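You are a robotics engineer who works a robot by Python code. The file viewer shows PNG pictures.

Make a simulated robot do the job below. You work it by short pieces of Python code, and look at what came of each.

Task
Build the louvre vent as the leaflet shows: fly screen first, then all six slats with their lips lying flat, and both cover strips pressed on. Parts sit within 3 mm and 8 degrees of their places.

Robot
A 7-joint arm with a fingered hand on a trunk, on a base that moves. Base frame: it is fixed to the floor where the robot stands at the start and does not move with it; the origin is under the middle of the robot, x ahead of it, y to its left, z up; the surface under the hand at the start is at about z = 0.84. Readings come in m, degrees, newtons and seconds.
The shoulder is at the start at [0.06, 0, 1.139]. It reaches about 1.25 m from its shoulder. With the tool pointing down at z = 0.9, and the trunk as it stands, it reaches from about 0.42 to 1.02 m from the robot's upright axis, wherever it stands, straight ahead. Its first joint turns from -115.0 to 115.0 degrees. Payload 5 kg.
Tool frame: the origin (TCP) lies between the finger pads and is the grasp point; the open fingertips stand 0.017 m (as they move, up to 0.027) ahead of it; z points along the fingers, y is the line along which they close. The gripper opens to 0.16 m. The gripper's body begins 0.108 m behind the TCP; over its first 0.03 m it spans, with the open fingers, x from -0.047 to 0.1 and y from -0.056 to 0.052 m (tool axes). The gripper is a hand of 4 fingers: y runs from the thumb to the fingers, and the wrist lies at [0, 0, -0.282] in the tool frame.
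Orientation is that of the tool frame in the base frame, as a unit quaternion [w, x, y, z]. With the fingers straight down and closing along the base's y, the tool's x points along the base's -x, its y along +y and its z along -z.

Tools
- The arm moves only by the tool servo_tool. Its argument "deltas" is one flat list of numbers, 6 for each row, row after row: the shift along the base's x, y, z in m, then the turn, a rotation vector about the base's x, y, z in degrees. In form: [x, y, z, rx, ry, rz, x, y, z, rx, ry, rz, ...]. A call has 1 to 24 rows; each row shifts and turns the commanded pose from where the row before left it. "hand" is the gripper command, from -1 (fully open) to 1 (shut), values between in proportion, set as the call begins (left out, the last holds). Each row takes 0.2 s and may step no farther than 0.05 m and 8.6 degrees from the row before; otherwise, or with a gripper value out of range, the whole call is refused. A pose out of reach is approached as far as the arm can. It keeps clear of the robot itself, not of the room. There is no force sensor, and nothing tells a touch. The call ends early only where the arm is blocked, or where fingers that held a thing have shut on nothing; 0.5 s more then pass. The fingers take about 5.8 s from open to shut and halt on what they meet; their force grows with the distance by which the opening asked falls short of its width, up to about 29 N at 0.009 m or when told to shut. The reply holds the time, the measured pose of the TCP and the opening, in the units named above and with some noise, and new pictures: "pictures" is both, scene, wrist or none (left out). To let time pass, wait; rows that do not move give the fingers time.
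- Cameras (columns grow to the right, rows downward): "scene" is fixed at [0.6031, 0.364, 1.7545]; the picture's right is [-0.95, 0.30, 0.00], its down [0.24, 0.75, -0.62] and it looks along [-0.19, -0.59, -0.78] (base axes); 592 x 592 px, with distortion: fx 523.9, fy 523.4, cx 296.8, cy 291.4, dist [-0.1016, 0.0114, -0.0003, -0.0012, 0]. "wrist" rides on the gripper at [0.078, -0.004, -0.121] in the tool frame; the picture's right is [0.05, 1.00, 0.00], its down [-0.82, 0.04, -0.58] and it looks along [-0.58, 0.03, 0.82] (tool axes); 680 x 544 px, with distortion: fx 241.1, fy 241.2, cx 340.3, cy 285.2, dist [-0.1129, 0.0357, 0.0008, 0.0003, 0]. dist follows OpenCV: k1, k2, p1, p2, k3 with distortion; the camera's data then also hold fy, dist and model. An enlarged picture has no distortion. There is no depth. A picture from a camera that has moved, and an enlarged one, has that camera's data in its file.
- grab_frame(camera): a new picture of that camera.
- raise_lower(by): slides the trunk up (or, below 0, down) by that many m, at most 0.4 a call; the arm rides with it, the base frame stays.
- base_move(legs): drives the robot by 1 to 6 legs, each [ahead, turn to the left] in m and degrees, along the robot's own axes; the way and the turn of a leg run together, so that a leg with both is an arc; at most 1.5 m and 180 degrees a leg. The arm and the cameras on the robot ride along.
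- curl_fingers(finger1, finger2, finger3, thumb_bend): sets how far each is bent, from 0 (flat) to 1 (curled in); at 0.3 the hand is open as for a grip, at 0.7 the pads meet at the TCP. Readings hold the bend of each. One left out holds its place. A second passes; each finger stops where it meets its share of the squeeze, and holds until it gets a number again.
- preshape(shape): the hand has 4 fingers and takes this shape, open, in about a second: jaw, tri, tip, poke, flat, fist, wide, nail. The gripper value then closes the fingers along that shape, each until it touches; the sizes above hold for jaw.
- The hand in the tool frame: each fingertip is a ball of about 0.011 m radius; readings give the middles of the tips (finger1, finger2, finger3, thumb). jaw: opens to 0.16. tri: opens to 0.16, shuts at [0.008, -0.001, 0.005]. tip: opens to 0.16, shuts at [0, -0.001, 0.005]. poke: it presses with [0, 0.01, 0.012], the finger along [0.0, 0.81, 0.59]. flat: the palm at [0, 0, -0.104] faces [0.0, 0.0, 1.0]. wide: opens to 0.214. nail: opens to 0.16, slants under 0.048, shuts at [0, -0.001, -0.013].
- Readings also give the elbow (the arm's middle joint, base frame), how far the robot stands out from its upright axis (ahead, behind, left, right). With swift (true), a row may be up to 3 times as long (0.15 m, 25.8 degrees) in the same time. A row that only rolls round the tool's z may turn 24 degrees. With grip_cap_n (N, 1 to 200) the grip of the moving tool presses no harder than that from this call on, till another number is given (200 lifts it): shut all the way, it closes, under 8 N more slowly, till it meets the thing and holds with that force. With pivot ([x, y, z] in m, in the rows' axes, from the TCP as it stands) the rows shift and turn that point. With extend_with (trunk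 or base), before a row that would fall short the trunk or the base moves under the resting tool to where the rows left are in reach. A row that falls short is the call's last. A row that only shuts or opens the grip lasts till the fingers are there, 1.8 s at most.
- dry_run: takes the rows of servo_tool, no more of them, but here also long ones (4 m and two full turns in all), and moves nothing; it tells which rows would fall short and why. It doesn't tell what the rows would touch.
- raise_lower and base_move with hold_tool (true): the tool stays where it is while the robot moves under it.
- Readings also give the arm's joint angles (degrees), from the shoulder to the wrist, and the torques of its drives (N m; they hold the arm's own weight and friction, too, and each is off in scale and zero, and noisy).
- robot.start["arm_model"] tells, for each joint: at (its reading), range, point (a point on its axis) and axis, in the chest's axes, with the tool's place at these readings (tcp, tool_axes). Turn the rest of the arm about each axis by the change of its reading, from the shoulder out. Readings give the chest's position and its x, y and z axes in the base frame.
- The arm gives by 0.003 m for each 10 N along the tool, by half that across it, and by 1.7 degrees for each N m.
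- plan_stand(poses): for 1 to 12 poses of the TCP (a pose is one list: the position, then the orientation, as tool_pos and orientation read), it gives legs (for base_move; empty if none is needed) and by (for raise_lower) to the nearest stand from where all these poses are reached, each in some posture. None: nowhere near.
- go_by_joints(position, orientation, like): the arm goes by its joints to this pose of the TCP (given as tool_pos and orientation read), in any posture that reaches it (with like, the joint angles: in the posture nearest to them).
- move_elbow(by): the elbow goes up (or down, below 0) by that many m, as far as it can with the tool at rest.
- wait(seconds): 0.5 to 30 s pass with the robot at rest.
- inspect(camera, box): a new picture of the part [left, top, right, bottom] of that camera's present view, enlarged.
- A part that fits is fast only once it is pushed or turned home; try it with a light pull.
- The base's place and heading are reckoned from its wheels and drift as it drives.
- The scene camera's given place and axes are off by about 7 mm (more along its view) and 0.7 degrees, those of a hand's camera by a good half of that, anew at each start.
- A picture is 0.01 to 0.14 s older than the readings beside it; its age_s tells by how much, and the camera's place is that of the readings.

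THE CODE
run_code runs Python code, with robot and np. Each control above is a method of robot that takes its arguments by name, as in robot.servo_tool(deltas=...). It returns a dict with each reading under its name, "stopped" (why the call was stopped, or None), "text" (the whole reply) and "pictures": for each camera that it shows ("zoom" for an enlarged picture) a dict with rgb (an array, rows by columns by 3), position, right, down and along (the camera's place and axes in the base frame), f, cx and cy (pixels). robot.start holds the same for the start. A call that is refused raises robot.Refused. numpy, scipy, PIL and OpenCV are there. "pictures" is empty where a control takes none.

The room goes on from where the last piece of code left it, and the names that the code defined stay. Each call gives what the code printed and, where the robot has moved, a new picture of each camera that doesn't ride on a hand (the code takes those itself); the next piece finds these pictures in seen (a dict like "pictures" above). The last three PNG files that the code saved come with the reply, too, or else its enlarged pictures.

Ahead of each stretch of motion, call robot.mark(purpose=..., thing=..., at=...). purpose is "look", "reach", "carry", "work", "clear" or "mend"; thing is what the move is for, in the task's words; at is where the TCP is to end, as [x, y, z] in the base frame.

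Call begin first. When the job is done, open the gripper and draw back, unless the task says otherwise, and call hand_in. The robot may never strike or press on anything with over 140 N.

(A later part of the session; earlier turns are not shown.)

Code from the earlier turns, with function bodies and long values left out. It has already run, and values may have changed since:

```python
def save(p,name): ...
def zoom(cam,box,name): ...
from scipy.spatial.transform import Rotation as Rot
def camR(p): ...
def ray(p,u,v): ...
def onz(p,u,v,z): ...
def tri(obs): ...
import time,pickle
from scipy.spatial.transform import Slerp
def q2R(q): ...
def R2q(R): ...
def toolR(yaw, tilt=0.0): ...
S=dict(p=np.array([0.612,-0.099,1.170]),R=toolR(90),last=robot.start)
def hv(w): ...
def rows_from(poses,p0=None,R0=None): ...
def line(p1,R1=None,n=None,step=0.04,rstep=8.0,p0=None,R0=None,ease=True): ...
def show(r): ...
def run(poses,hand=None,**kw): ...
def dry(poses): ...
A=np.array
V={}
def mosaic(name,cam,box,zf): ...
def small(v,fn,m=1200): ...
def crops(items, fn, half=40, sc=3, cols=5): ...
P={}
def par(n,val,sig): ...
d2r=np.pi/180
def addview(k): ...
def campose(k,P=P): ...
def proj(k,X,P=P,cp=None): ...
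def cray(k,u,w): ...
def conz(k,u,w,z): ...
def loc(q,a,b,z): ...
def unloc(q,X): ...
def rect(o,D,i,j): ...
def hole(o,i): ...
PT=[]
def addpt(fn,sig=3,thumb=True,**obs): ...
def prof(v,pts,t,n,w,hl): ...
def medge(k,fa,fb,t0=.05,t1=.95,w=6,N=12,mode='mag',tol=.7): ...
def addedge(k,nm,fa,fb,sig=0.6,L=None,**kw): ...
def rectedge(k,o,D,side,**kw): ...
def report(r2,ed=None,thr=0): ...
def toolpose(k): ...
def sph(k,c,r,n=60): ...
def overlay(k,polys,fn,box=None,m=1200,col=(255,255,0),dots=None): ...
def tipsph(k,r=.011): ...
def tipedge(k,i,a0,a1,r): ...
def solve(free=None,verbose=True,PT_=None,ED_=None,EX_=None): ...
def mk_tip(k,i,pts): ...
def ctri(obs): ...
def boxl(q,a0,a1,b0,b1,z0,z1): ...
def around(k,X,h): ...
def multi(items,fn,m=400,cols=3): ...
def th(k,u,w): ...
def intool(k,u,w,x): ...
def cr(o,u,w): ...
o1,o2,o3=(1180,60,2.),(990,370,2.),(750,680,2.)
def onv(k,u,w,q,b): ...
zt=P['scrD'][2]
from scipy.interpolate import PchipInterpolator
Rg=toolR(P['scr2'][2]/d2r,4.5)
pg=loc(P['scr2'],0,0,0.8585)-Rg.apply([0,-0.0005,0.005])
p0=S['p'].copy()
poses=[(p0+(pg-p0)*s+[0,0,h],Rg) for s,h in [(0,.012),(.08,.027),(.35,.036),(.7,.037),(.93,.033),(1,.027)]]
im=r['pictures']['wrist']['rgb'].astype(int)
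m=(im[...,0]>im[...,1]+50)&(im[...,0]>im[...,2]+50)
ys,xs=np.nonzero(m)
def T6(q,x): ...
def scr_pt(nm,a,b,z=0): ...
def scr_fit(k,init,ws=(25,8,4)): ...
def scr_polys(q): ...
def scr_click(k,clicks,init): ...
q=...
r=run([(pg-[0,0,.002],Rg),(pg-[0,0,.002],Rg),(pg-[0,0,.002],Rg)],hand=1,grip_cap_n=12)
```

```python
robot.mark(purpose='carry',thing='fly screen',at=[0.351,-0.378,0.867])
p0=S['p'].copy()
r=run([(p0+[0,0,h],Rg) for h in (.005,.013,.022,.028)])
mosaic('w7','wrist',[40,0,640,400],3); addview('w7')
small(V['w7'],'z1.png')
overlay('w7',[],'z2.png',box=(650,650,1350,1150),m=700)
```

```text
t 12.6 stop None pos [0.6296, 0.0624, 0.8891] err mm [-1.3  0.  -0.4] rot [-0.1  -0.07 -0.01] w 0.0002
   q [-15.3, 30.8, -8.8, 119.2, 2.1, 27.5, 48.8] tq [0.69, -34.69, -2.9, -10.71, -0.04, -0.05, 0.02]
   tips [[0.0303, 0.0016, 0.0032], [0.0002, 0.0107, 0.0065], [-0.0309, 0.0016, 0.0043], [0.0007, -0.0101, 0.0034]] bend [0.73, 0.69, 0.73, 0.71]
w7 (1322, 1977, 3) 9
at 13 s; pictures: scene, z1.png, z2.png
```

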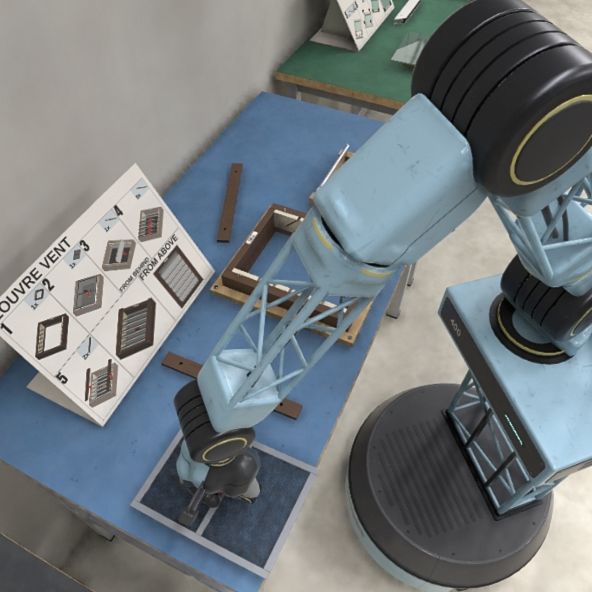

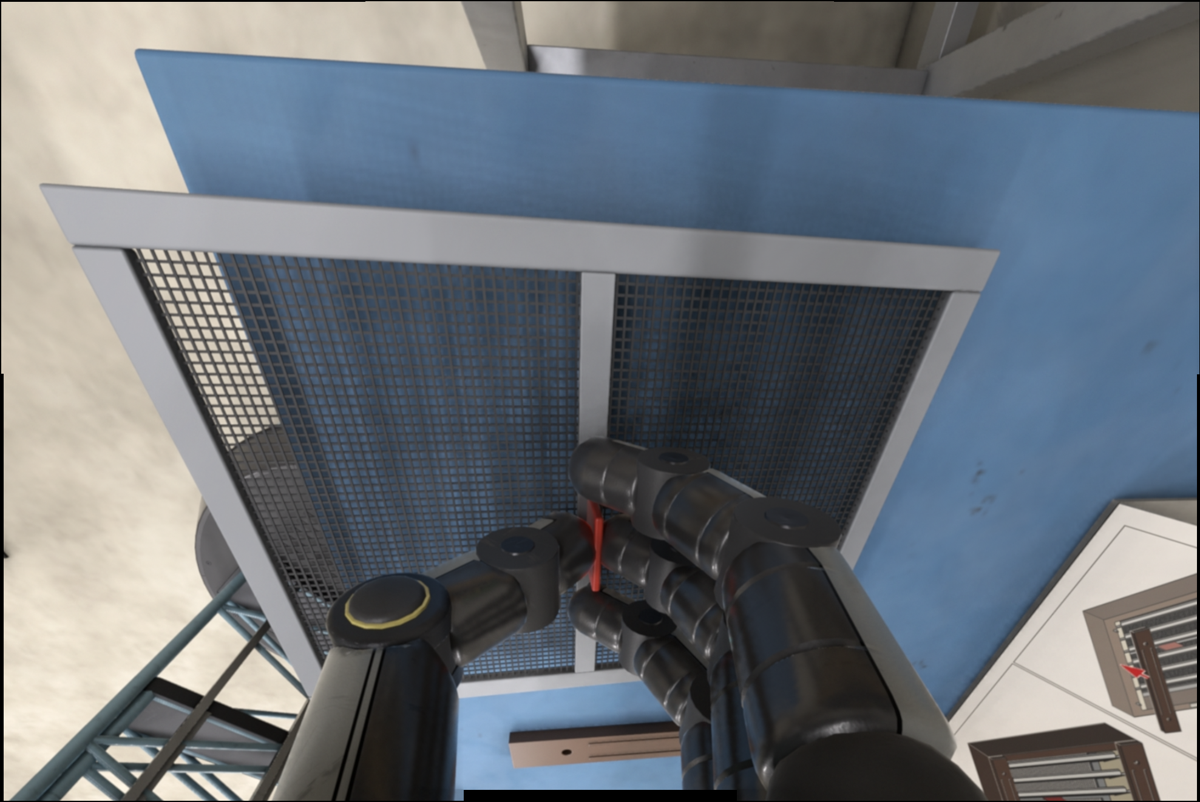

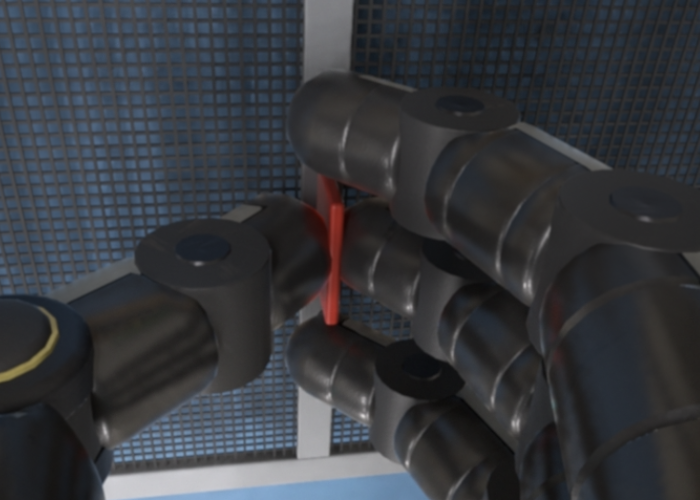

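```python
for uv in [(571,266),(601,268),(570,634),(587,634),(208,246),(908,284)]: print(unloc(P['scr2'],conz('w4',*th('w4',*uv),zt)))
q=scr_click('w7',[((-.13,.096),(40,184)),((.13,.096),(1000,251)),((-.005,.082),(581,272)),((.005,.082),(615,274)),((-.005,-.082),(575,672)),((.005,-.082),(595,672))],[*P['scr2'][:2],zt+.026,P['scr2'][2],0,0])
q,L=scr_fit('w7',q,ws=(10,5))
overlay('w7',scr_polys(q),'z1.png',dots=np.concatenate([e[3] for e in L]))
def inhand(k,q):
    p,R=toolpose(k); return R.inv().apply(q[:3]-p), R.inv()*Rot.from_euler('z',q[3])*Rot.from_rotvec([q[4],q[5],0])
hp,hR=inhand('w7',q); print(hp,hR.as_matrix())
```

```text
[-0.0062  0.0847  0.8447]
[0.004  0.0846 0.8447]
[-0.0058 -0.0845  0.8447]
[ 0.0037 -0.0848  0.8447]
[-0.1194  0.0848  0.8447]
[0.1155 0.0848 0.8447]
cost 25.0 n 18
[ 0.3 -3.2 -0.  -3.2 -0.4  6.1 -0.6  5.8  0.6  0.6  0.4 -0.8] [0.6322 0.0604 0.87  ] [-42.4445  -1.2188   4.4015]
cost 1.0 n 95
cost 1.4 n 94
w7 +u 20 ends -0.2 0.3 mean 0.0
w7 -u 28 ends -0.4 1.0 mean -0.1
w7 +v 25 ends 0.6 0.2 mean 0.0
w7 -v 15 ends 0.4 -0.6 mean -0.1
[0.6311 0.06   0.8686] [-42.4599   0.2442   4.3447]
[-0.0016 -0.0004  0.0212] [[ 0.0051  1.     -0.0043]
 [ 0.9881 -0.0043  0.1538]
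 [ 0.1538 -0.005  -0.9881]]
at 13 s; pictures: z1.png
```

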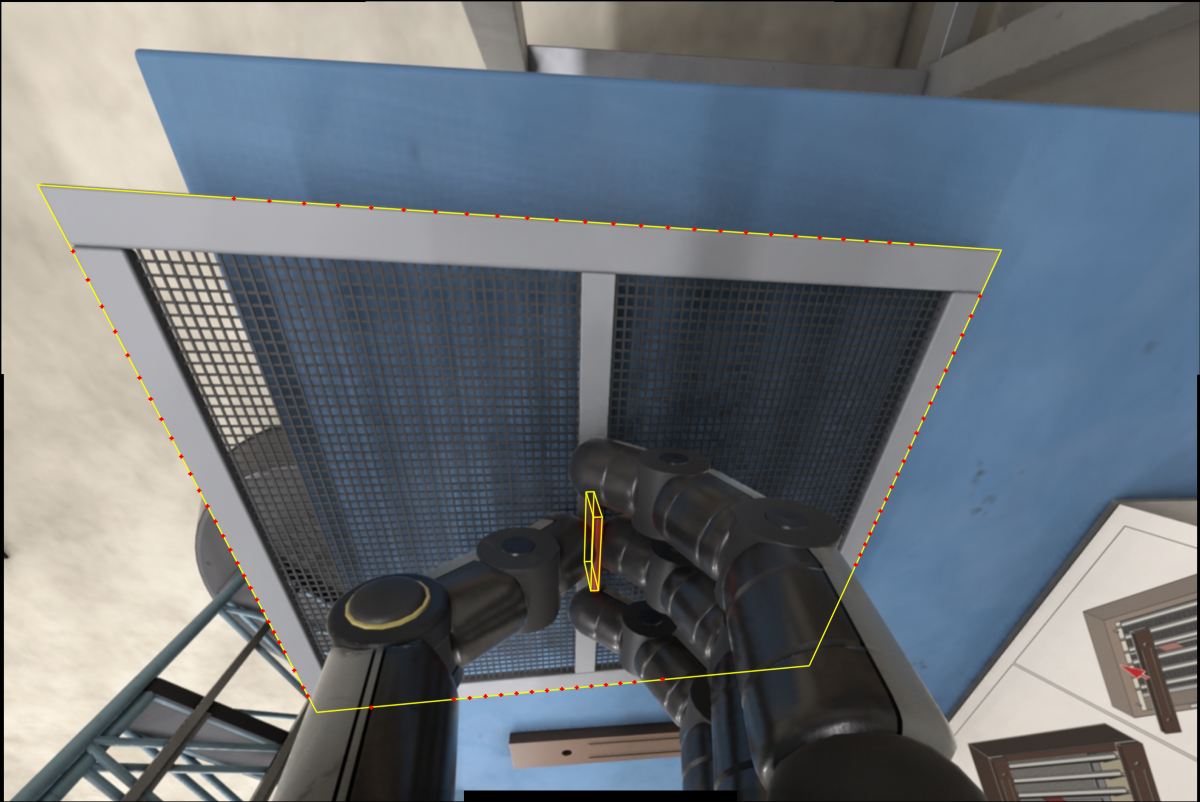

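```python
def tool_for(pos,Robj,hp,hR):
    R=Robj*hR.inv(); return A(pos)-R.apply(hp),R
def curve(wps,n,ease=True):
    # smooth path through waypoints (pos,R), timed by arc length with eased ends
    wps=[(S['p'],S['R'])]+[(A(p,float),R) for p,R in wps]
    X=A([w[0] for w in wps]); d=[max(np.linalg.norm(b[0]-a[0])/0.05,np.degrees((b[1]*a[1].inv()).magnitude())/8.6,1e-3) for a,b in zip(wps,wps[1:])]
    s=np.r_[0,np.cumsum(d)]; f=PchipInterpolator(s,X); sl=Slerp(s,Rot.concatenate([w[1] for w in wps]))
    w=np.ones(n)
    if ease and n>=6: w[0]=w[-1]=.3; w[1]=w[-2]=.7
    elif ease and n>=3: w[0]=w[-1]=.6
    t=np.minimum(np.cumsum(w)/w.sum()*s[-1],s[-1]); out=[(f(x),sl(x)) for x in t]
    rr=rows_from(out); print('max row',np.linalg.norm(rr[:,:3],axis=1).max().round(4),np.linalg.norm(rr[:,3:],axis=1).max().round(2)); return out
fr=P['fr']
ph,Rh=tool_for(loc(fr,0,0,0.915),Rot.from_euler('z',fr[2]),hp,hR)
p0=S['p']
path=curve([(p0+(ph-p0)*.08+[0,0,.035],Rh),(np.r_[(p0+(ph-p0)*.35)[:2],.955],Rh),(np.r_[(p0+(ph-p0)*.85)[:2],.955],Rh),(ph,Rh)],16)
r=run(path)
mosaic('w8','wrist',[20,0,660,440],3.5); addview('w8')
mosaic('s2','scene',[200,130,435,360],5)
small(V['w8'],'z1.png',1200); small(V['s2'],'z2.png',1200)
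```

```text
max row 0.0401 2.16
t 16.2 stop None pos [0.3508, -0.3723, 0.9364] err mm [0.9 2.  0.4] rot [ 0.14  0.03 -0.1 ] w 0.0002
   q [44.0, 16.6, -9.8, 136.5, 13.4, 19.1, -24.2] tq [1.58, -23.81, -1.1, -10.15, 0.21, -0.19, -0.07]
   tips [[0.0305, 0.0004, 0.0039], [-0.0002, 0.0106, 0.0073], [-0.0306, 0.0004, 0.0044], [0.0, -0.0101, 0.0046]] bend [0.73, 0.69, 0.73, 0.7]
w8 (1698, 2435, 3) 16
s2 (1170, 1195, 3) 9
at 16 s; pictures: scene, z1.png, z2.png
```

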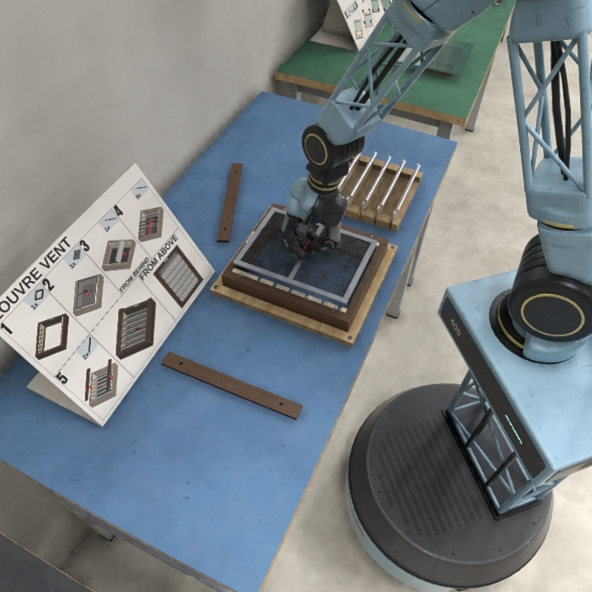

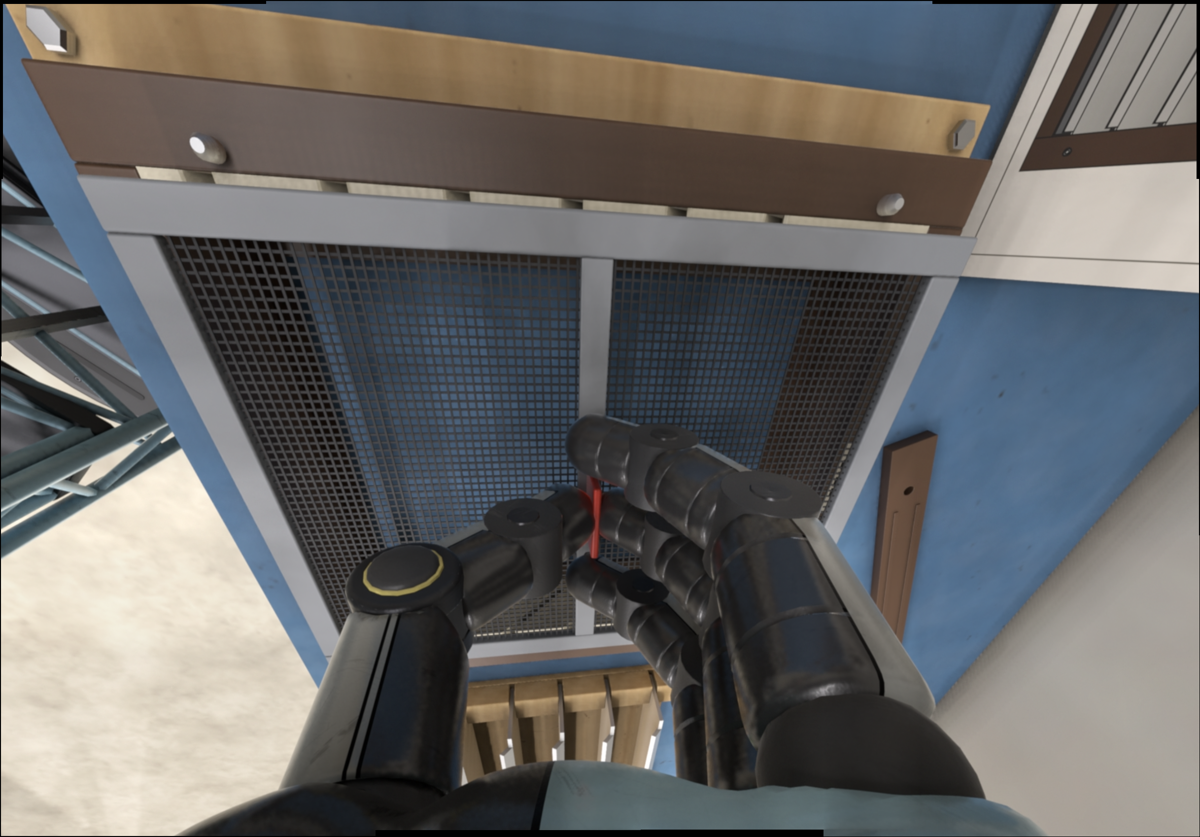

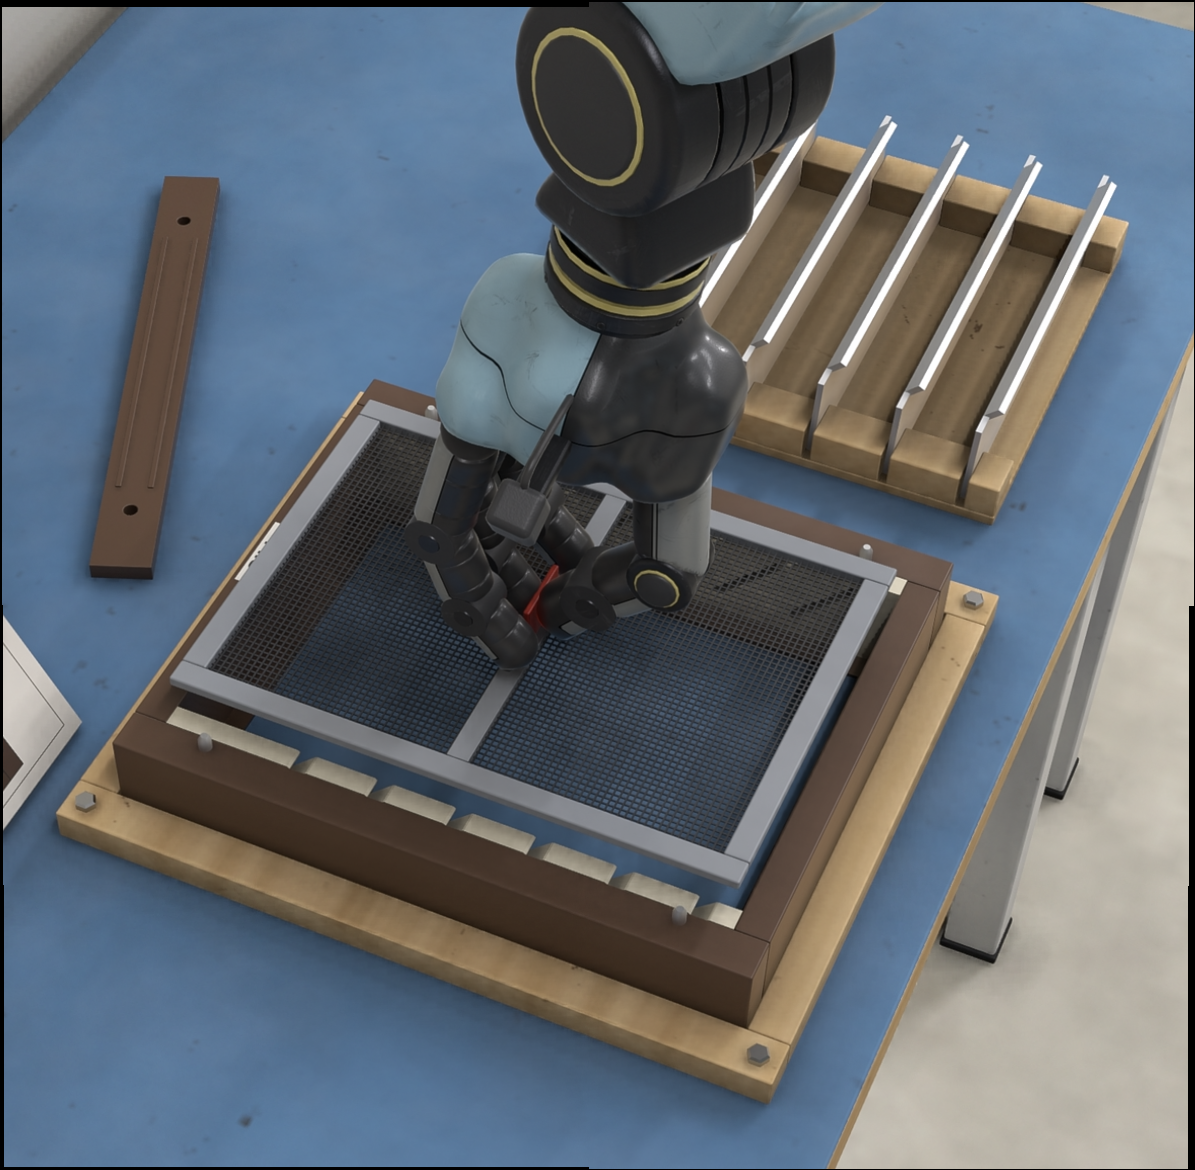

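```python
par('frI',[.131,.097,.107],.01); par('pin',[.1092,.112,.007],.01); par('slot',[.0713,.0366,.0078],.01)
def F(fa,fb,dz=0): return lambda P: loc(P['fr'],fa(P),fb(P),P['frD'][2]+dz)
def g(n,i,s=1): return lambda P: s*P[n][i]
def pinp(i,j): return lambda P: loc(P['fr'],i*P['pin'][0],j*P['pin'][1],P['frD'][2]+P['pin'][2])
def su(k,e): return lambda P: P['slot'][0]-k*P['slot'][1]-e*P['slot'][2]
for o,uv,fn in [(o2,(189,91),pinp(1,-1)),(o2,(1061,370),pinp(-1,-1)),(o3,(216,128),pinp(1,1)),(o3,(1167,474),pinp(-1,1)),
   (o2,(98,101),F(g('frI',0),g('frI',2,-1))),(o2,(80,130),F(g('frI',0),g('frI',1,-1))),(o2,(1142,437),F(g('frI',0,-1),g('frI',2,-1))),(o2,(1124,466),F(g('frI',0,-1),g('frI',1,-1))),
   (o3,(139,100),F(g('frI',0),g('frI',2))),(o3,(164,69),F(g('frI',0),g('frI',1))),(o3,(1293,477),F(g('frI',0,-1),g('frI',1))),(o3,(1277,514),F(g('frI',0,-1),g('frI',2)))]:
    PT.append(('s0',fn,A(cr(o,*uv)),1.0))
for i,uv in enumerate([(325,174),(356,185),(469,222),(499,231),(613,268),(643,278),(761,315),(791,325),(910,363),(942,373),(1062,412),(1096,422)]):
    PT.append(('s0',F(su(i//2,i%2),g('frI',2,-1)),A(cr(o2,*uv)),1.0))
addpt(pinp(-1,1),2,w8=(198,144)); addpt(rect('fr','frD',-1,1),3,w8=(22,59)); addpt(rect('fr','frD',1,1),3,w8=(992,160))
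addpt(F(g('frI',0,-1),g('frI',2)),3,w8=(136,166)); addpt(F(g('frI',0),g('frI',2)),3,w8=(929,226))
addpt(hole('st2',-1),2,w8=(908,491)); addpt(hole('st2',-1),1,thumb=False,s2=(130,510)); addpt(hole('st2',1),1,thumb=False,s2=(184,220))
q8=scr_click('w8',[((-.13,.096),(78,175)),((.13,.096),(975,238)),((-.005,.0847),(581,257)),((.005,.0847),(613,259)),((-.005,-.0847),(575,635)),((.005,-.0847),(594,635))],[*fr[:2],.915,fr[2],0,0])
par('h8',q8,1)
def scr_edges(k,nm,sides,L=None,**kw):
    for n,(a,b) in {'+u':((1,-1),(1,1)),'-u':((-1,-1),(-1,1)),'+v':((-1,1),(1,1)),'-v':((-1,-1),(1,-1))}.items():
        if n in sides:
            mk=lambda c:(lambda P:T6(P[nm],[c[0]*P['scrD'][0],c[1]*P['scrD'][1],0]))
            addedge(k,nm+n,mk(a),mk(b),L=L,N=24,**kw)
ALL=['+u','-u','+v','-v']
scr_edges('w8','h8',ALL,w=6)
for X,uv in [((.13,-.096),(368,400)),((-.13,-.096),(897,570)),((-.13,.096),(738,879)),((.13,.096),(170,678))]: PT.append(('s2',scr_pt('h8',*X),A(uv,float),2))
for s in ALL: rectedge('w4','scr2','scrD',s,w=8,N=20)
t0=time.time(); r1,r2=solve(verbose=False); print(time.time()-t0)
scr_edges('s2','h8',['+u','-v'],w=4)
for k in ('s0','w8','w0'): addedge(k,'lin+',F(g('frI',0,-1),g('frI',2)),F(g('frI',0),g('frI',2)),w=5,N=30)
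addedge('s0','lin-',F(g('frI',0,-1),g('frI',2,-1)),F(g('frI',0),g('frI',2,-1)),w=4,N=30)
addedge('s0','lini+',F(g('frI',0,-1),g('frI',1)),F(g('frI',0),g('frI',1)),w=4,N=30)
addedge('s0','head',F(g('frI',0,-1),g('frI',1,-1)),F(g('frI',0,-1),g('frI',1)),t0=.35,w=4)
rectedge('w8','fr','frD','+v',w=5,N=20)
for k,ss in dict(s2=['+u','+v','-v'],w8=['+v']).items():
    for s in ss: rectedge(k,'st2','stD',s,w=5,N=12 if 'v' in s else 4,mode='blue')
r1,r2=solve(verbose=2); report(r2,thr=.9); print([(p[0],p[2].round(),r.round(1)) for p,r in zip(PT,r1) if np.abs(r).max()>1.5])
```

```text
cost 0.8 n 18
[ 0.   0.   0.  -0.   0.1  0.1 -0.  -0.2  0.3  0.8 -0.4 -0.8] [ 0.3524 -0.3759  0.9154] [-41.1691  -0.5913  -0.0268]
cost 80.4 n 993
5.777230262756348
scene [ 0.0018 -0.0007  0.0041 -0.0008 -0.0054 -0.0154] +- [0.0014 0.0012 0.001  0.0011 0.0013 0.0011]
wrist [ 0.0052  0.0008 -0.0152  0.0027 -0.0007  0.0042] +- [0.0004 0.0003 0.0005 0.0009 0.001  0.0013]
Kscene [ 0.  0. -0.] +- [0. 0. 0.]
Kwrist [ 0. -0. -0.] +- [0. 0. 0.]
n_w0 [ 0.0004  0.0005 -0.0005 -0.0005  0.0002 -0.0003] +- [0.0003 0.0003 0.0003 0.0009 0.0008 0.0008]
n_w1 [-0.0001  0.0002 -0.0005 -0.0003 -0.0007 -0.0005] +- [0.0003 0.0003 0.0003 0.0008 0.0008 0.0007]
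n_w2 [-0.0002  0.0002  0.0005 -0.0002  0.0004  0.0004] +- [0.0003 0.0003 0.0003 0.0008 0.0009 0.0008]
scr [ 0.6999  0.0004 -0.7475] +- [0.0003 0.0003 0.0014]
scrD [0.1306 0.0966 0.8434] +- [0.0002 0.0001 0.0005]
st1 [ 0.5804 -0.1424 -0.7013] +- [0.0003 0.0003 0.0016]
st2 [ 0.4659 -0.6646 -1.9074] +- [0.0008 0.0011 0.0018]
stD [0.1478 0.0151 0.8478 0.1101] +- [0.0002 0.0001 0.0006 0.0004]
fr [ 0.3483 -0.3809 -0.7204] +- [0.0005 0.0006 0.0014]
frD [0.1469 0.1278 0.8889] +- [0.0004 0.0002 0.0006]
rad [0.01   0.0125] +- [0.0002 0.0003]
_tw03 [-0.0004 -0.0004 -0.    ] +- [0.0004 0.0004 0.0005]
_tw00 [ 0.0002 -0.      0.    ] +- [0.0003 0.0004 0.0005]
_tw01 [ 0.0004 -0.      0.0002] +- [0.0004 0.0004 0.0004]
_tw13 [-0.0001 -0.0007  0.0005] +- [0.0003 0.0004 0.0005]
_tw10 [-0.0003  0.0004 -0.0001] +- [0.0003 0.0003 0.0005]
_tw12 [-0.0006 -0.0001 -0.0001] +- [0.0003 0.0004 0.0004]
_tw23 [ 0.     -0.0005  0.0001] +- [0.0004 0.0004 0.0005]
_tw21 [ 0.0003  0.     -0.0001] +- [0.0003 0.0004 0.0005]
_tw22 [ 0.0008  0.0004 -0.0006] +- [0.0004 0.0004 0.0005]
n_w3 [-0.0005 -0.0001  0.0003  0.0002  0.      0.0002] +- [0.0004 0.0003 0.0003 0.0009 0.0009 0.0008]
scr2 [ 0.6302  0.0633 -0.7459] +- [0.0004 0.0004 0.0015]
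n_w4 [ 0.0004 -0.0002  0.0001 -0.0004  0.0005  0.0003] +- [0.0004 0.0003 0.0002 0.0009 0.0009 0.0009]
n_w5 [ 0.  0. -0. -0.  0. -0.] +- [0.0004 0.0004 0.0004 0.001  0.001  0.001 ]
n_w6 [0. 0. 0. 0. 0. 0.] +- [0.0004 0.0004 0.0004 0.001  0.001  0.001 ]
n_w7 [ 0. -0.  0. -0.  0. -0.] +- [0.0004 0.0004 0.0004 0.001  0.001  0.001 ]
n_w8 [ 0.     -0.0007 -0.      0.0016 -0.0004  0.    ] +- [0.0004 0.0004 0.0004 0.0012 0.0008 0.0009]
frI [0.1319 0.0978 0.1081] +- [0.0002 0.0002 0.0002]
pin [0.1098 0.1131 0.0076] +- [0.0002 0.0002 0.0003]
slot [0.0719 0.037  0.0078] +- [0.0003 0.0001 0.0003]
h8 [ 0.3529 -0.3749  0.9141 -0.7196  0.0019 -0.0029] +- [0.0005 0.0005 0.0005 0.0015 0.0016 0.0017]
cost 89.6 n 1232
w8 h8-v 12 ends -0.6 1.3 mean 0.2
s0 lin- 29 ends 0.3 0.5 mean 0.4
[('s0', array([1018., 1668.]), array([ 0.8, -1.8])), ('s0', array([ 735., 2198.]), array([-0.7,  1.5])), ('w1', array([1249.,    4.]), array([-0.3, -2.7])), ('s2', array([738., 879.]), array([0.8, 1.8]))]
at 16 s; pictures: none, as the robot has not moved
```

```python
def terr(k):
    p,R=toolpose(k); v=V[k]; print(k,'cam-cmd mm',((p-v['cp'])*1e3).round(1),(R*v['cR'].inv()).as_rotvec(degrees=True).round(2),'read-cmd',((v['tp']-v['cp'])*1e3).round(1))
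for k in V:
    if k[0]=='w': terr(k)
def R6(q): return Rot.from_euler('z',q[3])*Rot.from_rotvec([q[4],q[5],0])
def rel_target(q,pos,Robj):
    dR=Robj*R6(q).inv(); return A(pos)+dR.apply(S['p']-q[:3]),dR*S['R']
fr=P['fr']; zf=P['frD'][2]
p1,R1=rel_target(P['h8'],loc(fr,0,0,zf+.0075),Rot.from_euler('z',fr[2]))
p0=S['p'].copy()
r=run([(p0+(p1-p0)*A(s),R1) for s in [(.6,.6,.4),(1,1,.8),(1,1,1)]])
mosaic('w9','wrist',[20,0,660,400],3); addview('w9')
def fr_edges(k,L,w=6):
    rectedge(k,'fr','frD','+v',w=w,N=20,L=L)
    addedge(k,'lin+',F(g('frI',0,-1),g('frI',2)),F(g('frI',0),g('frI',2)),w=w,N=30,L=L)
    rectedge(k,'fr','frD','+u',w=w,N=20,L=L); rectedge(k,'fr','frD','-u',w=w,N=20,L=L)
def fr_polys():
    fr=P['fr']; zf=P['frD'][2]; a,b=P['frD'][:2]; c,d,e=P['frI']
    return [boxl(fr,-a,a,-b,b,zf,zf)[0],boxl(fr,-c,c,-d,d,zf,zf)[0],boxl(fr,-c,c,-e,e,zf,zf)[0]]
L=[]; fr_edges('w9',L); r1,r2=solve(['n_w9'],2,[],L,[]); report(r2,L)
q9,L2=scr_fit('w9',A([*fr[:2],zf+.0075,fr[2],0,0]),ws=(8,4))
print('rel',unloc(fr,q9[:3]),(q9[3]-fr[2])/d2r)
overlay('w9',scr_polys(q9)+fr_polys(),'z1.png',dots=np.concatenate([e[3] for e in L+L2]),m=1500)
```

```text
w0 cam-cmd mm [ 0.1  0.4 -0.2] [-0.03  0.03 -0.  ] read-cmd [-0.4 -0.1 -0.2]
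w1 cam-cmd mm [0.9 0.  1.4] [-0.27 -0.03 -0.37] read-cmd [ 1.  -0.9  2. ]
w2 cam-cmd mm [0.3 1.2 0.4] [ 0.09  0.37 -0.2 ] read-cmd [ 1.   1.2 -0.3]
w3 cam-cmd mm [1.2 0.9 1.9] [ 0.2   0.1  -0.07] read-cmd [-0.2 -0.2  0.3]
w4 cam-cmd mm [-0.1  1.1  2.2] [-0.14  0.07 -0.2 ] read-cmd [-1.3  0.6  1.8]
w5 cam-cmd mm [1.9 1.6 0.5] [ 0.04  0.01 -0.21] read-cmd [0.9 1.1 1.4]
w6 cam-cmd mm [2.5 1.2 2.3] [ 0.   -0.1  -0.22] read-cmd [ 1.5 -0.5  1.1]
w7 cam-cmd mm [ 0.4 -0.2  0.2] [-0.02  0.01 -0.08] read-cmd [-1.3  0.  -0.4]
w8 cam-cmd mm [1.1 1.9 1.9] [0.02 0.16 0.03] read-cmd [0.9 2.  0.4]
t 17.1 stop None pos [0.3464, -0.3809, 0.9187] err mm [ 1.  -0.6  0.4] rot [-0.09 -0.01 -0.07] w 0.0002
   q [46.3, 18.9, -8.4, 136.6, 14.8, 16.6, -26.5] tq [0.98, -26.71, -0.97, -9.59, 0.14, -0.41, -0.04]
   tips [[0.0305, 0.0004, 0.0039], [-0.0002, 0.0106, 0.0073], [-0.0306, 0.0004, 0.0044], [0.0, -0.0101, 0.0046]] bend [0.73, 0.69, 0.73, 0.7]
w9 (1321, 2092, 3) 12
n_w9 [ 0.0005  0.      0.      0.0008  0.0027 -0.0007] +- [0.0003 0.0001 0.0001 0.0008 0.0008 0.0008]
cost 5.5 n 81
w9 frfrD+v 17 ends 0.3 0.3 mean 0.3
w9 lin+ 24 ends -0.3 -0.6 mean -0.4
w9 frfrD+u 15 ends -0.5 0.3 mean -0.0
w9 frfrD-u 19 ends -0.4 0.5 mean -0.1
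cost 32.4 n 92
cost 18.9 n 91
w9 +u 20 ends -0.8 0.4 mean -0.3
w9 -u 30 ends 1.2 -0.4 mean 0.3
w9 +v 26 ends -0.4 0.2 mean -0.1
w9 -v 9 ends -1.9 3.7 mean 1.0
[ 0.3522 -0.3831  0.8968] [-41.1588  -0.2985   1.7144]
rel [0.0044 0.0009 0.8968] 0.11913565542007837
at 17 s; pictures: scene, z1.png
```

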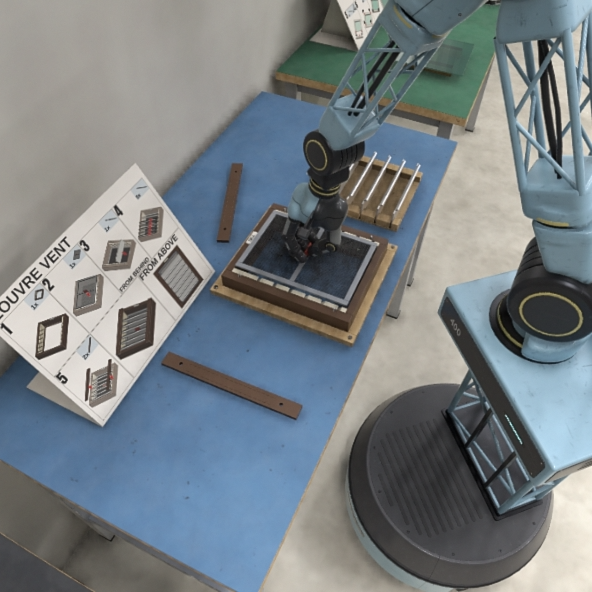

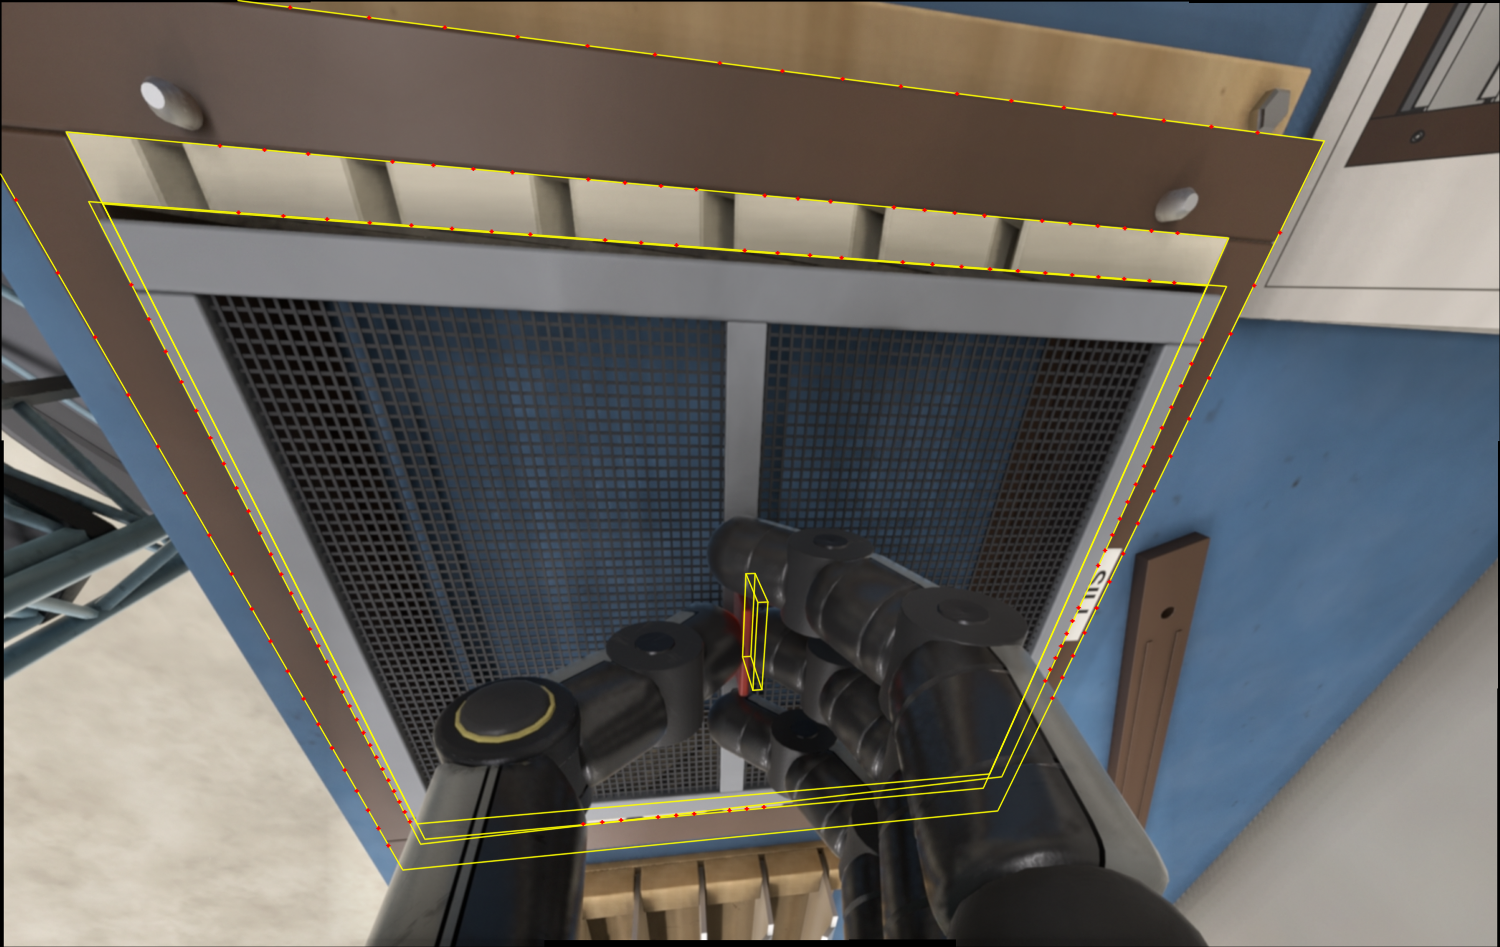

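```python
def to6(p,R):
    x=R.as_matrix()[:,0]; yaw=np.arctan2(x[1],x[0])
    for i in range(4):
        rv=(Rot.from_euler('z',-yaw)*R).as_rotvec(); yaw+=rv[2]
    return A([*p,yaw,rv[0],rv[1]])
def carry6(q,k0,k1):
    o0,R0=campose(k0); o1_,R1_=campose(k1); D=R1_@R0.T
    return to6(o1_+D@(q[:3]-o0),Rot.from_matrix(D)*R6(q))
q9=carry6(P['h8'],'w8','w9'); print('pred rel',unloc(fr,q9[:3]),(q9[3]-fr[2])/d2r,q9[4:]/d2r)
q9,L2=scr_fit('w9',q9,ws=(5,3))
print('rel',unloc(fr,q9[:3]),(q9[3]-fr[2])/d2r); terr('w9')
mosaic('s3','scene',[210,195,400,345],5)
overlay('s3',scr_polys(q9),'z1.png')
```

```text
pred rel [ 0.0006 -0.0012  0.8957] 0.02126800357997498 [-0.0464 -0.2092]
cost 7.6 n 99
cost 6.0 n 95
w9 +u 19 ends -0.9 0.5 mean -0.3
w9 -u 30 ends 1.0 -0.4 mean 0.3
w9 +v 30 ends -0.8 -0.4 mean -0.1
w9 -v 10 ends -0.1 2.2 mean 0.6
[ 0.3486 -0.3828  0.8961] [-41.1335  -0.3137   0.1449]
rel [ 0.0015 -0.0012  0.8961] 0.14445893726281658
w9 cam-cmd mm [0.5 1.8 0.6] [-0.03  0.09 -0.08] read-cmd [ 1.  -0.6  0.4]
s3 (758, 958, 3) 4
at 17 s; pictures: z1.png
```

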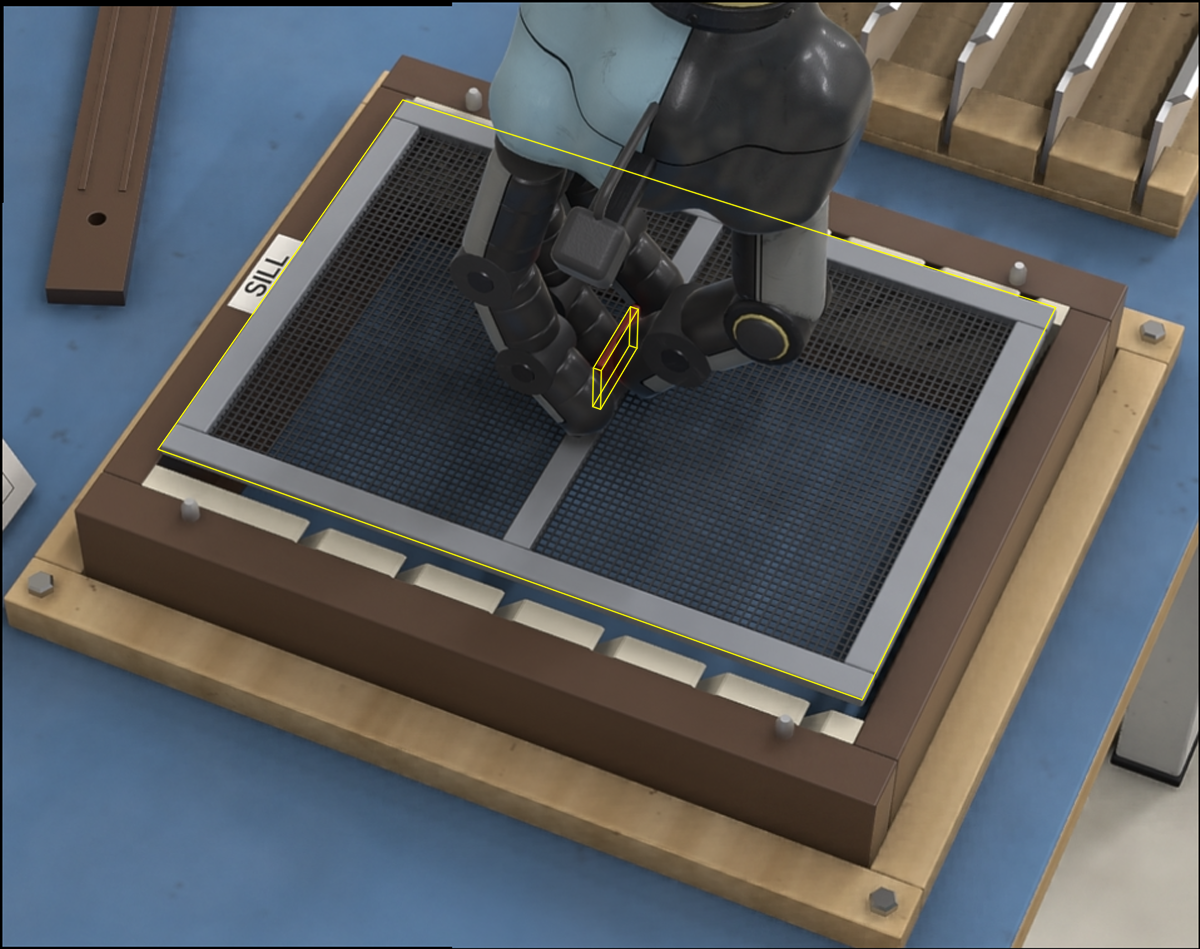

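```python
uu=A([np.cos(fr[2]),np.sin(fr[2]),0]); vv=A([-uu[1],uu[0],0]); zz=A([0,0,1.])
p1=S['p']-.001*uu+.0011*vv; R1=Rot.from_euler('z',-0.08,degrees=True)*S['R']
r=run([(p1-zz*h,R1) for h in (.001,.003,.007,.012)])
mosaic('w10','wrist',[20,0,660,400],3); addview('w10')
L=[]; fr_edges('w10',L); r1,r2=solve(['n_w10'],2,[],L,[]); report(r2,L); terr('w10')
q10=carry6(q9,'w9','w10'); print('pred rel',unloc(fr,q10[:3]),(q10[3]-fr[2])/d2r,q10[4:]/d2r)
overlay('w10',scr_polys(q10),'z1.png',m=1500)
```

```text
t 18.3 stop None pos [0.3449, -0.3783, 0.9073] err mm [-0.4  0.5  1. ] rot [-0.14  0.1  -0.  ] w 0.0002
   q [47.3, 20.2, -7.3, 137.0, 15.6, 14.8, -27.5] tq [1.39, -27.61, -1.15, -9.44, 0.07, -0.36, 0.03]
   tips [[0.0305, 0.0004, 0.0039], [-0.0002, 0.0106, 0.0073], [-0.0306, 0.0004, 0.0044], [0.0, -0.0101, 0.0046]] bend [0.73, 0.69, 0.73, 0.7]
w10 (1321, 2092, 3) 12
no edge w10 frfrD+v
n_w10 [-0.0003 -0.0008  0.0003  0.0001  0.0003 -0.001 ] +- [0.0003 0.0001 0.0001 0.0008 0.0007 0.0007]
cost 4.0 n 50
w10 lin+ 16 ends 0.1 0.3 mean 0.1
w10 frfrD+u 11 ends 0.1 -0.4 mean 0.1
w10 frfrD-u 17 ends 0.5 -0.6 mean 0.0
w10 cam-cmd mm [-0.2 -0.1  1.1] [-0.1   0.02  0.17] read-cmd [-0.4  0.5  1. ]
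pred rel [ 0.0001 -0.0016  0.8839] 0.24352776405507132 [-0.3608  0.1692]
at 18 s; pictures: scene, z1.png
```

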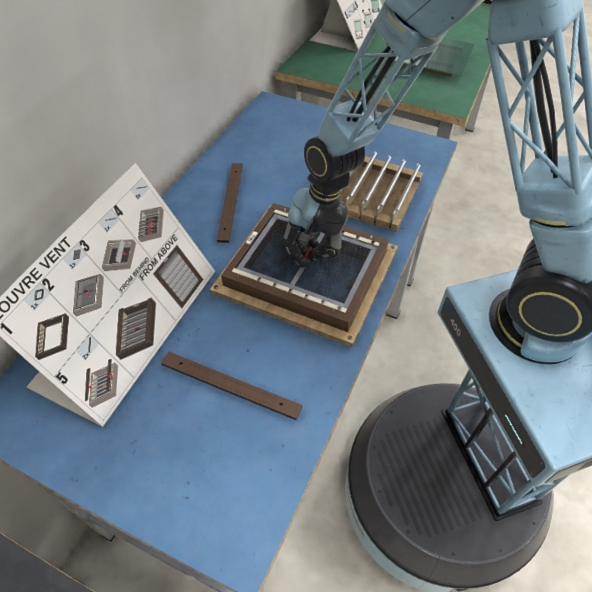

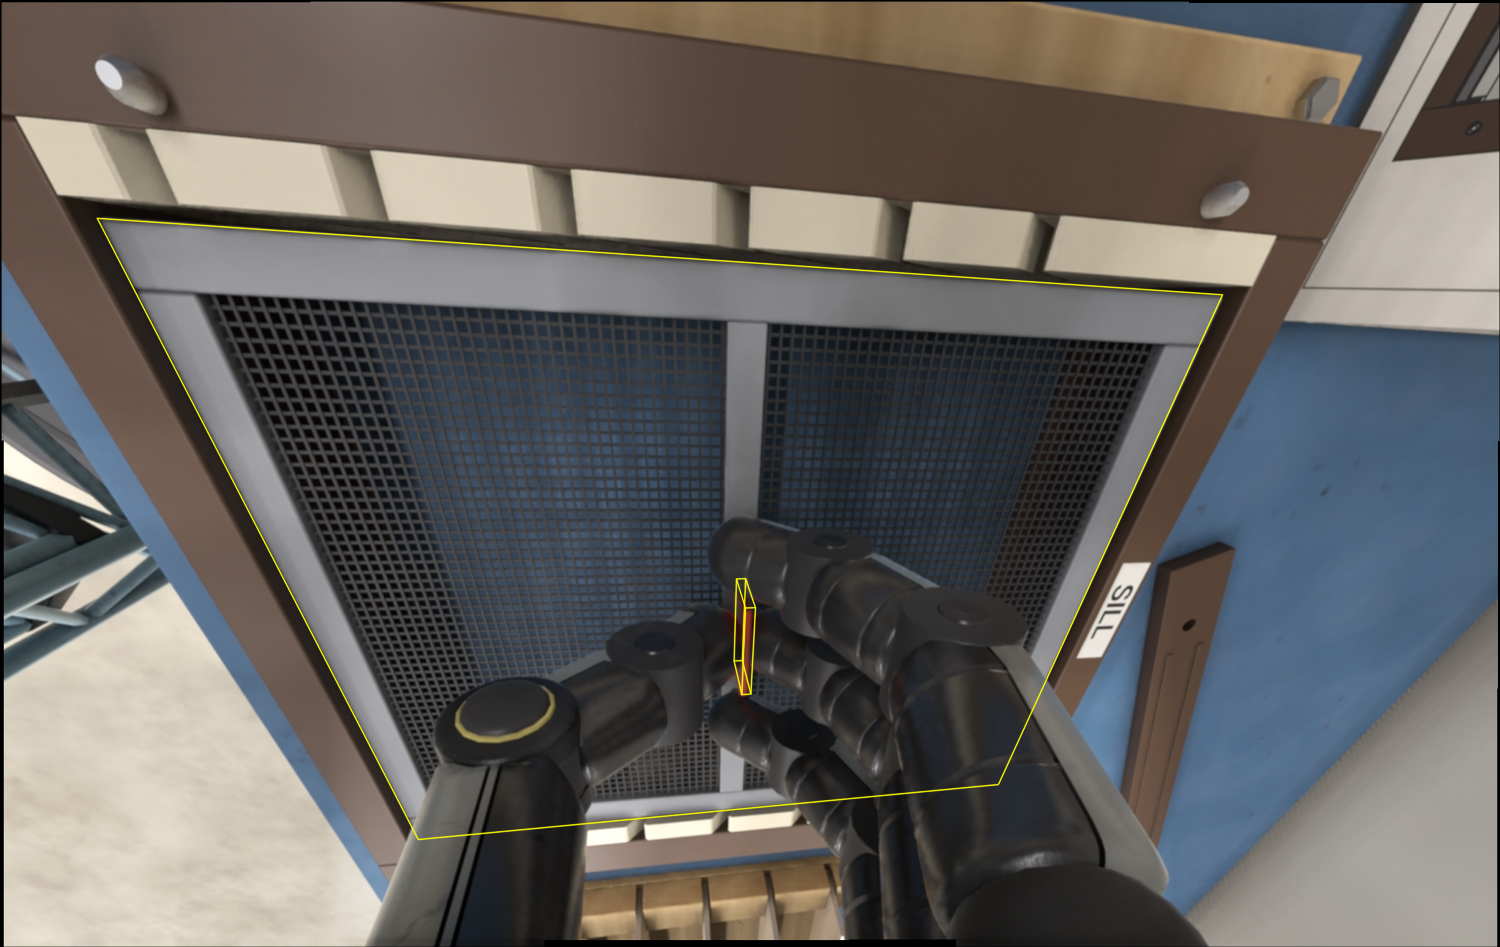

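```python
p1=S['p']+.0008*vv; R1=Rot.from_euler('z',-0.1,degrees=True)*S['R']
robot.mark(purpose='carry',thing='fly screen',at=(p1-zz*.039).tolist())
r=run([(p1-zz*h,R1) for h in (.005,.013,.022,.030,.036,.039)])
mosaic('w11','wrist',[20,0,660,420],3); addview('w11')
L=[]; fr_edges('w11',L); r1,r2=solve(['n_w11'],2,[],L,[]); report(r2,L); terr('w11')
q11=carry6(q9,'w9','w11'); print('pred rel',unloc(fr,q11[:3]),(q11[3]-fr[2])/d2r,q11[4:]/d2r)
q11,L2=scr_fit('w11',q11,ws=(5,3))
overlay('w11',scr_polys(q11),'z1.png',m=1200)
z=zoom('scene',[215,195,400,345],'z2.png')
```

```text
t 19.9 stop None pos [0.3455, -0.3781, 0.8683] err mm [-0.4  0.1  1. ] rot [-0.14  0.1   0.1 ] w 0.0002
   q [50.8, 25.2, -3.3, 137.3, 17.7, 9.4, -29.6] tq [0.05, -28.13, -1.24, -8.09, 0.04, -0.48, 0.04]
   tips [[0.0305, 0.0004, 0.0039], [-0.0002, 0.0106, 0.0073], [-0.0306, 0.0004, 0.0044], [0.0, -0.0101, 0.0046]] bend [0.73, 0.69, 0.73, 0.7]
w11 (1386, 2092, 3) 12
no edge w11 frfrD+v
n_w11 [-0.     -0.0005 -0.     -0.0002  0.0009 -0.0012] +- [0.0003 0.0001 0.     0.0007 0.0007 0.0008]
cost 2.2 n 44
w11 lin+ 15 ends 0.0 0.3 mean 0.0
w11 frfrD+u 10 ends -0.4 0.3 mean -0.1
w11 frfrD-u 13 ends -0.1 0.1 mean -0.0
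w11 cam-cmd mm [-0.3 -0.1  0.8] [-0.16 -0.01  0.13] read-cmd [-0.4  0.1  1. ]
pred rel [ 0.0003 -0.0011  0.845 ] 0.1271898274351004 [-0.4006  0.0878]
cost 0.5 n 98
cost 0.3 n 104
w11 +u 23 ends -0.1 -0.0 mean -0.0
w11 -u 29 ends -0.1 0.4 mean 0.0
w11 +v 30 ends 0.0 -0.0 mean -0.0
w11 -v 16 ends -0.3 -0.1 mean 0.0
[ 0.3472 -0.3811  0.8449] [-41.2398  -0.0137  -0.0587]
at 20 s; pictures: scene, z1.png, z2.png
```

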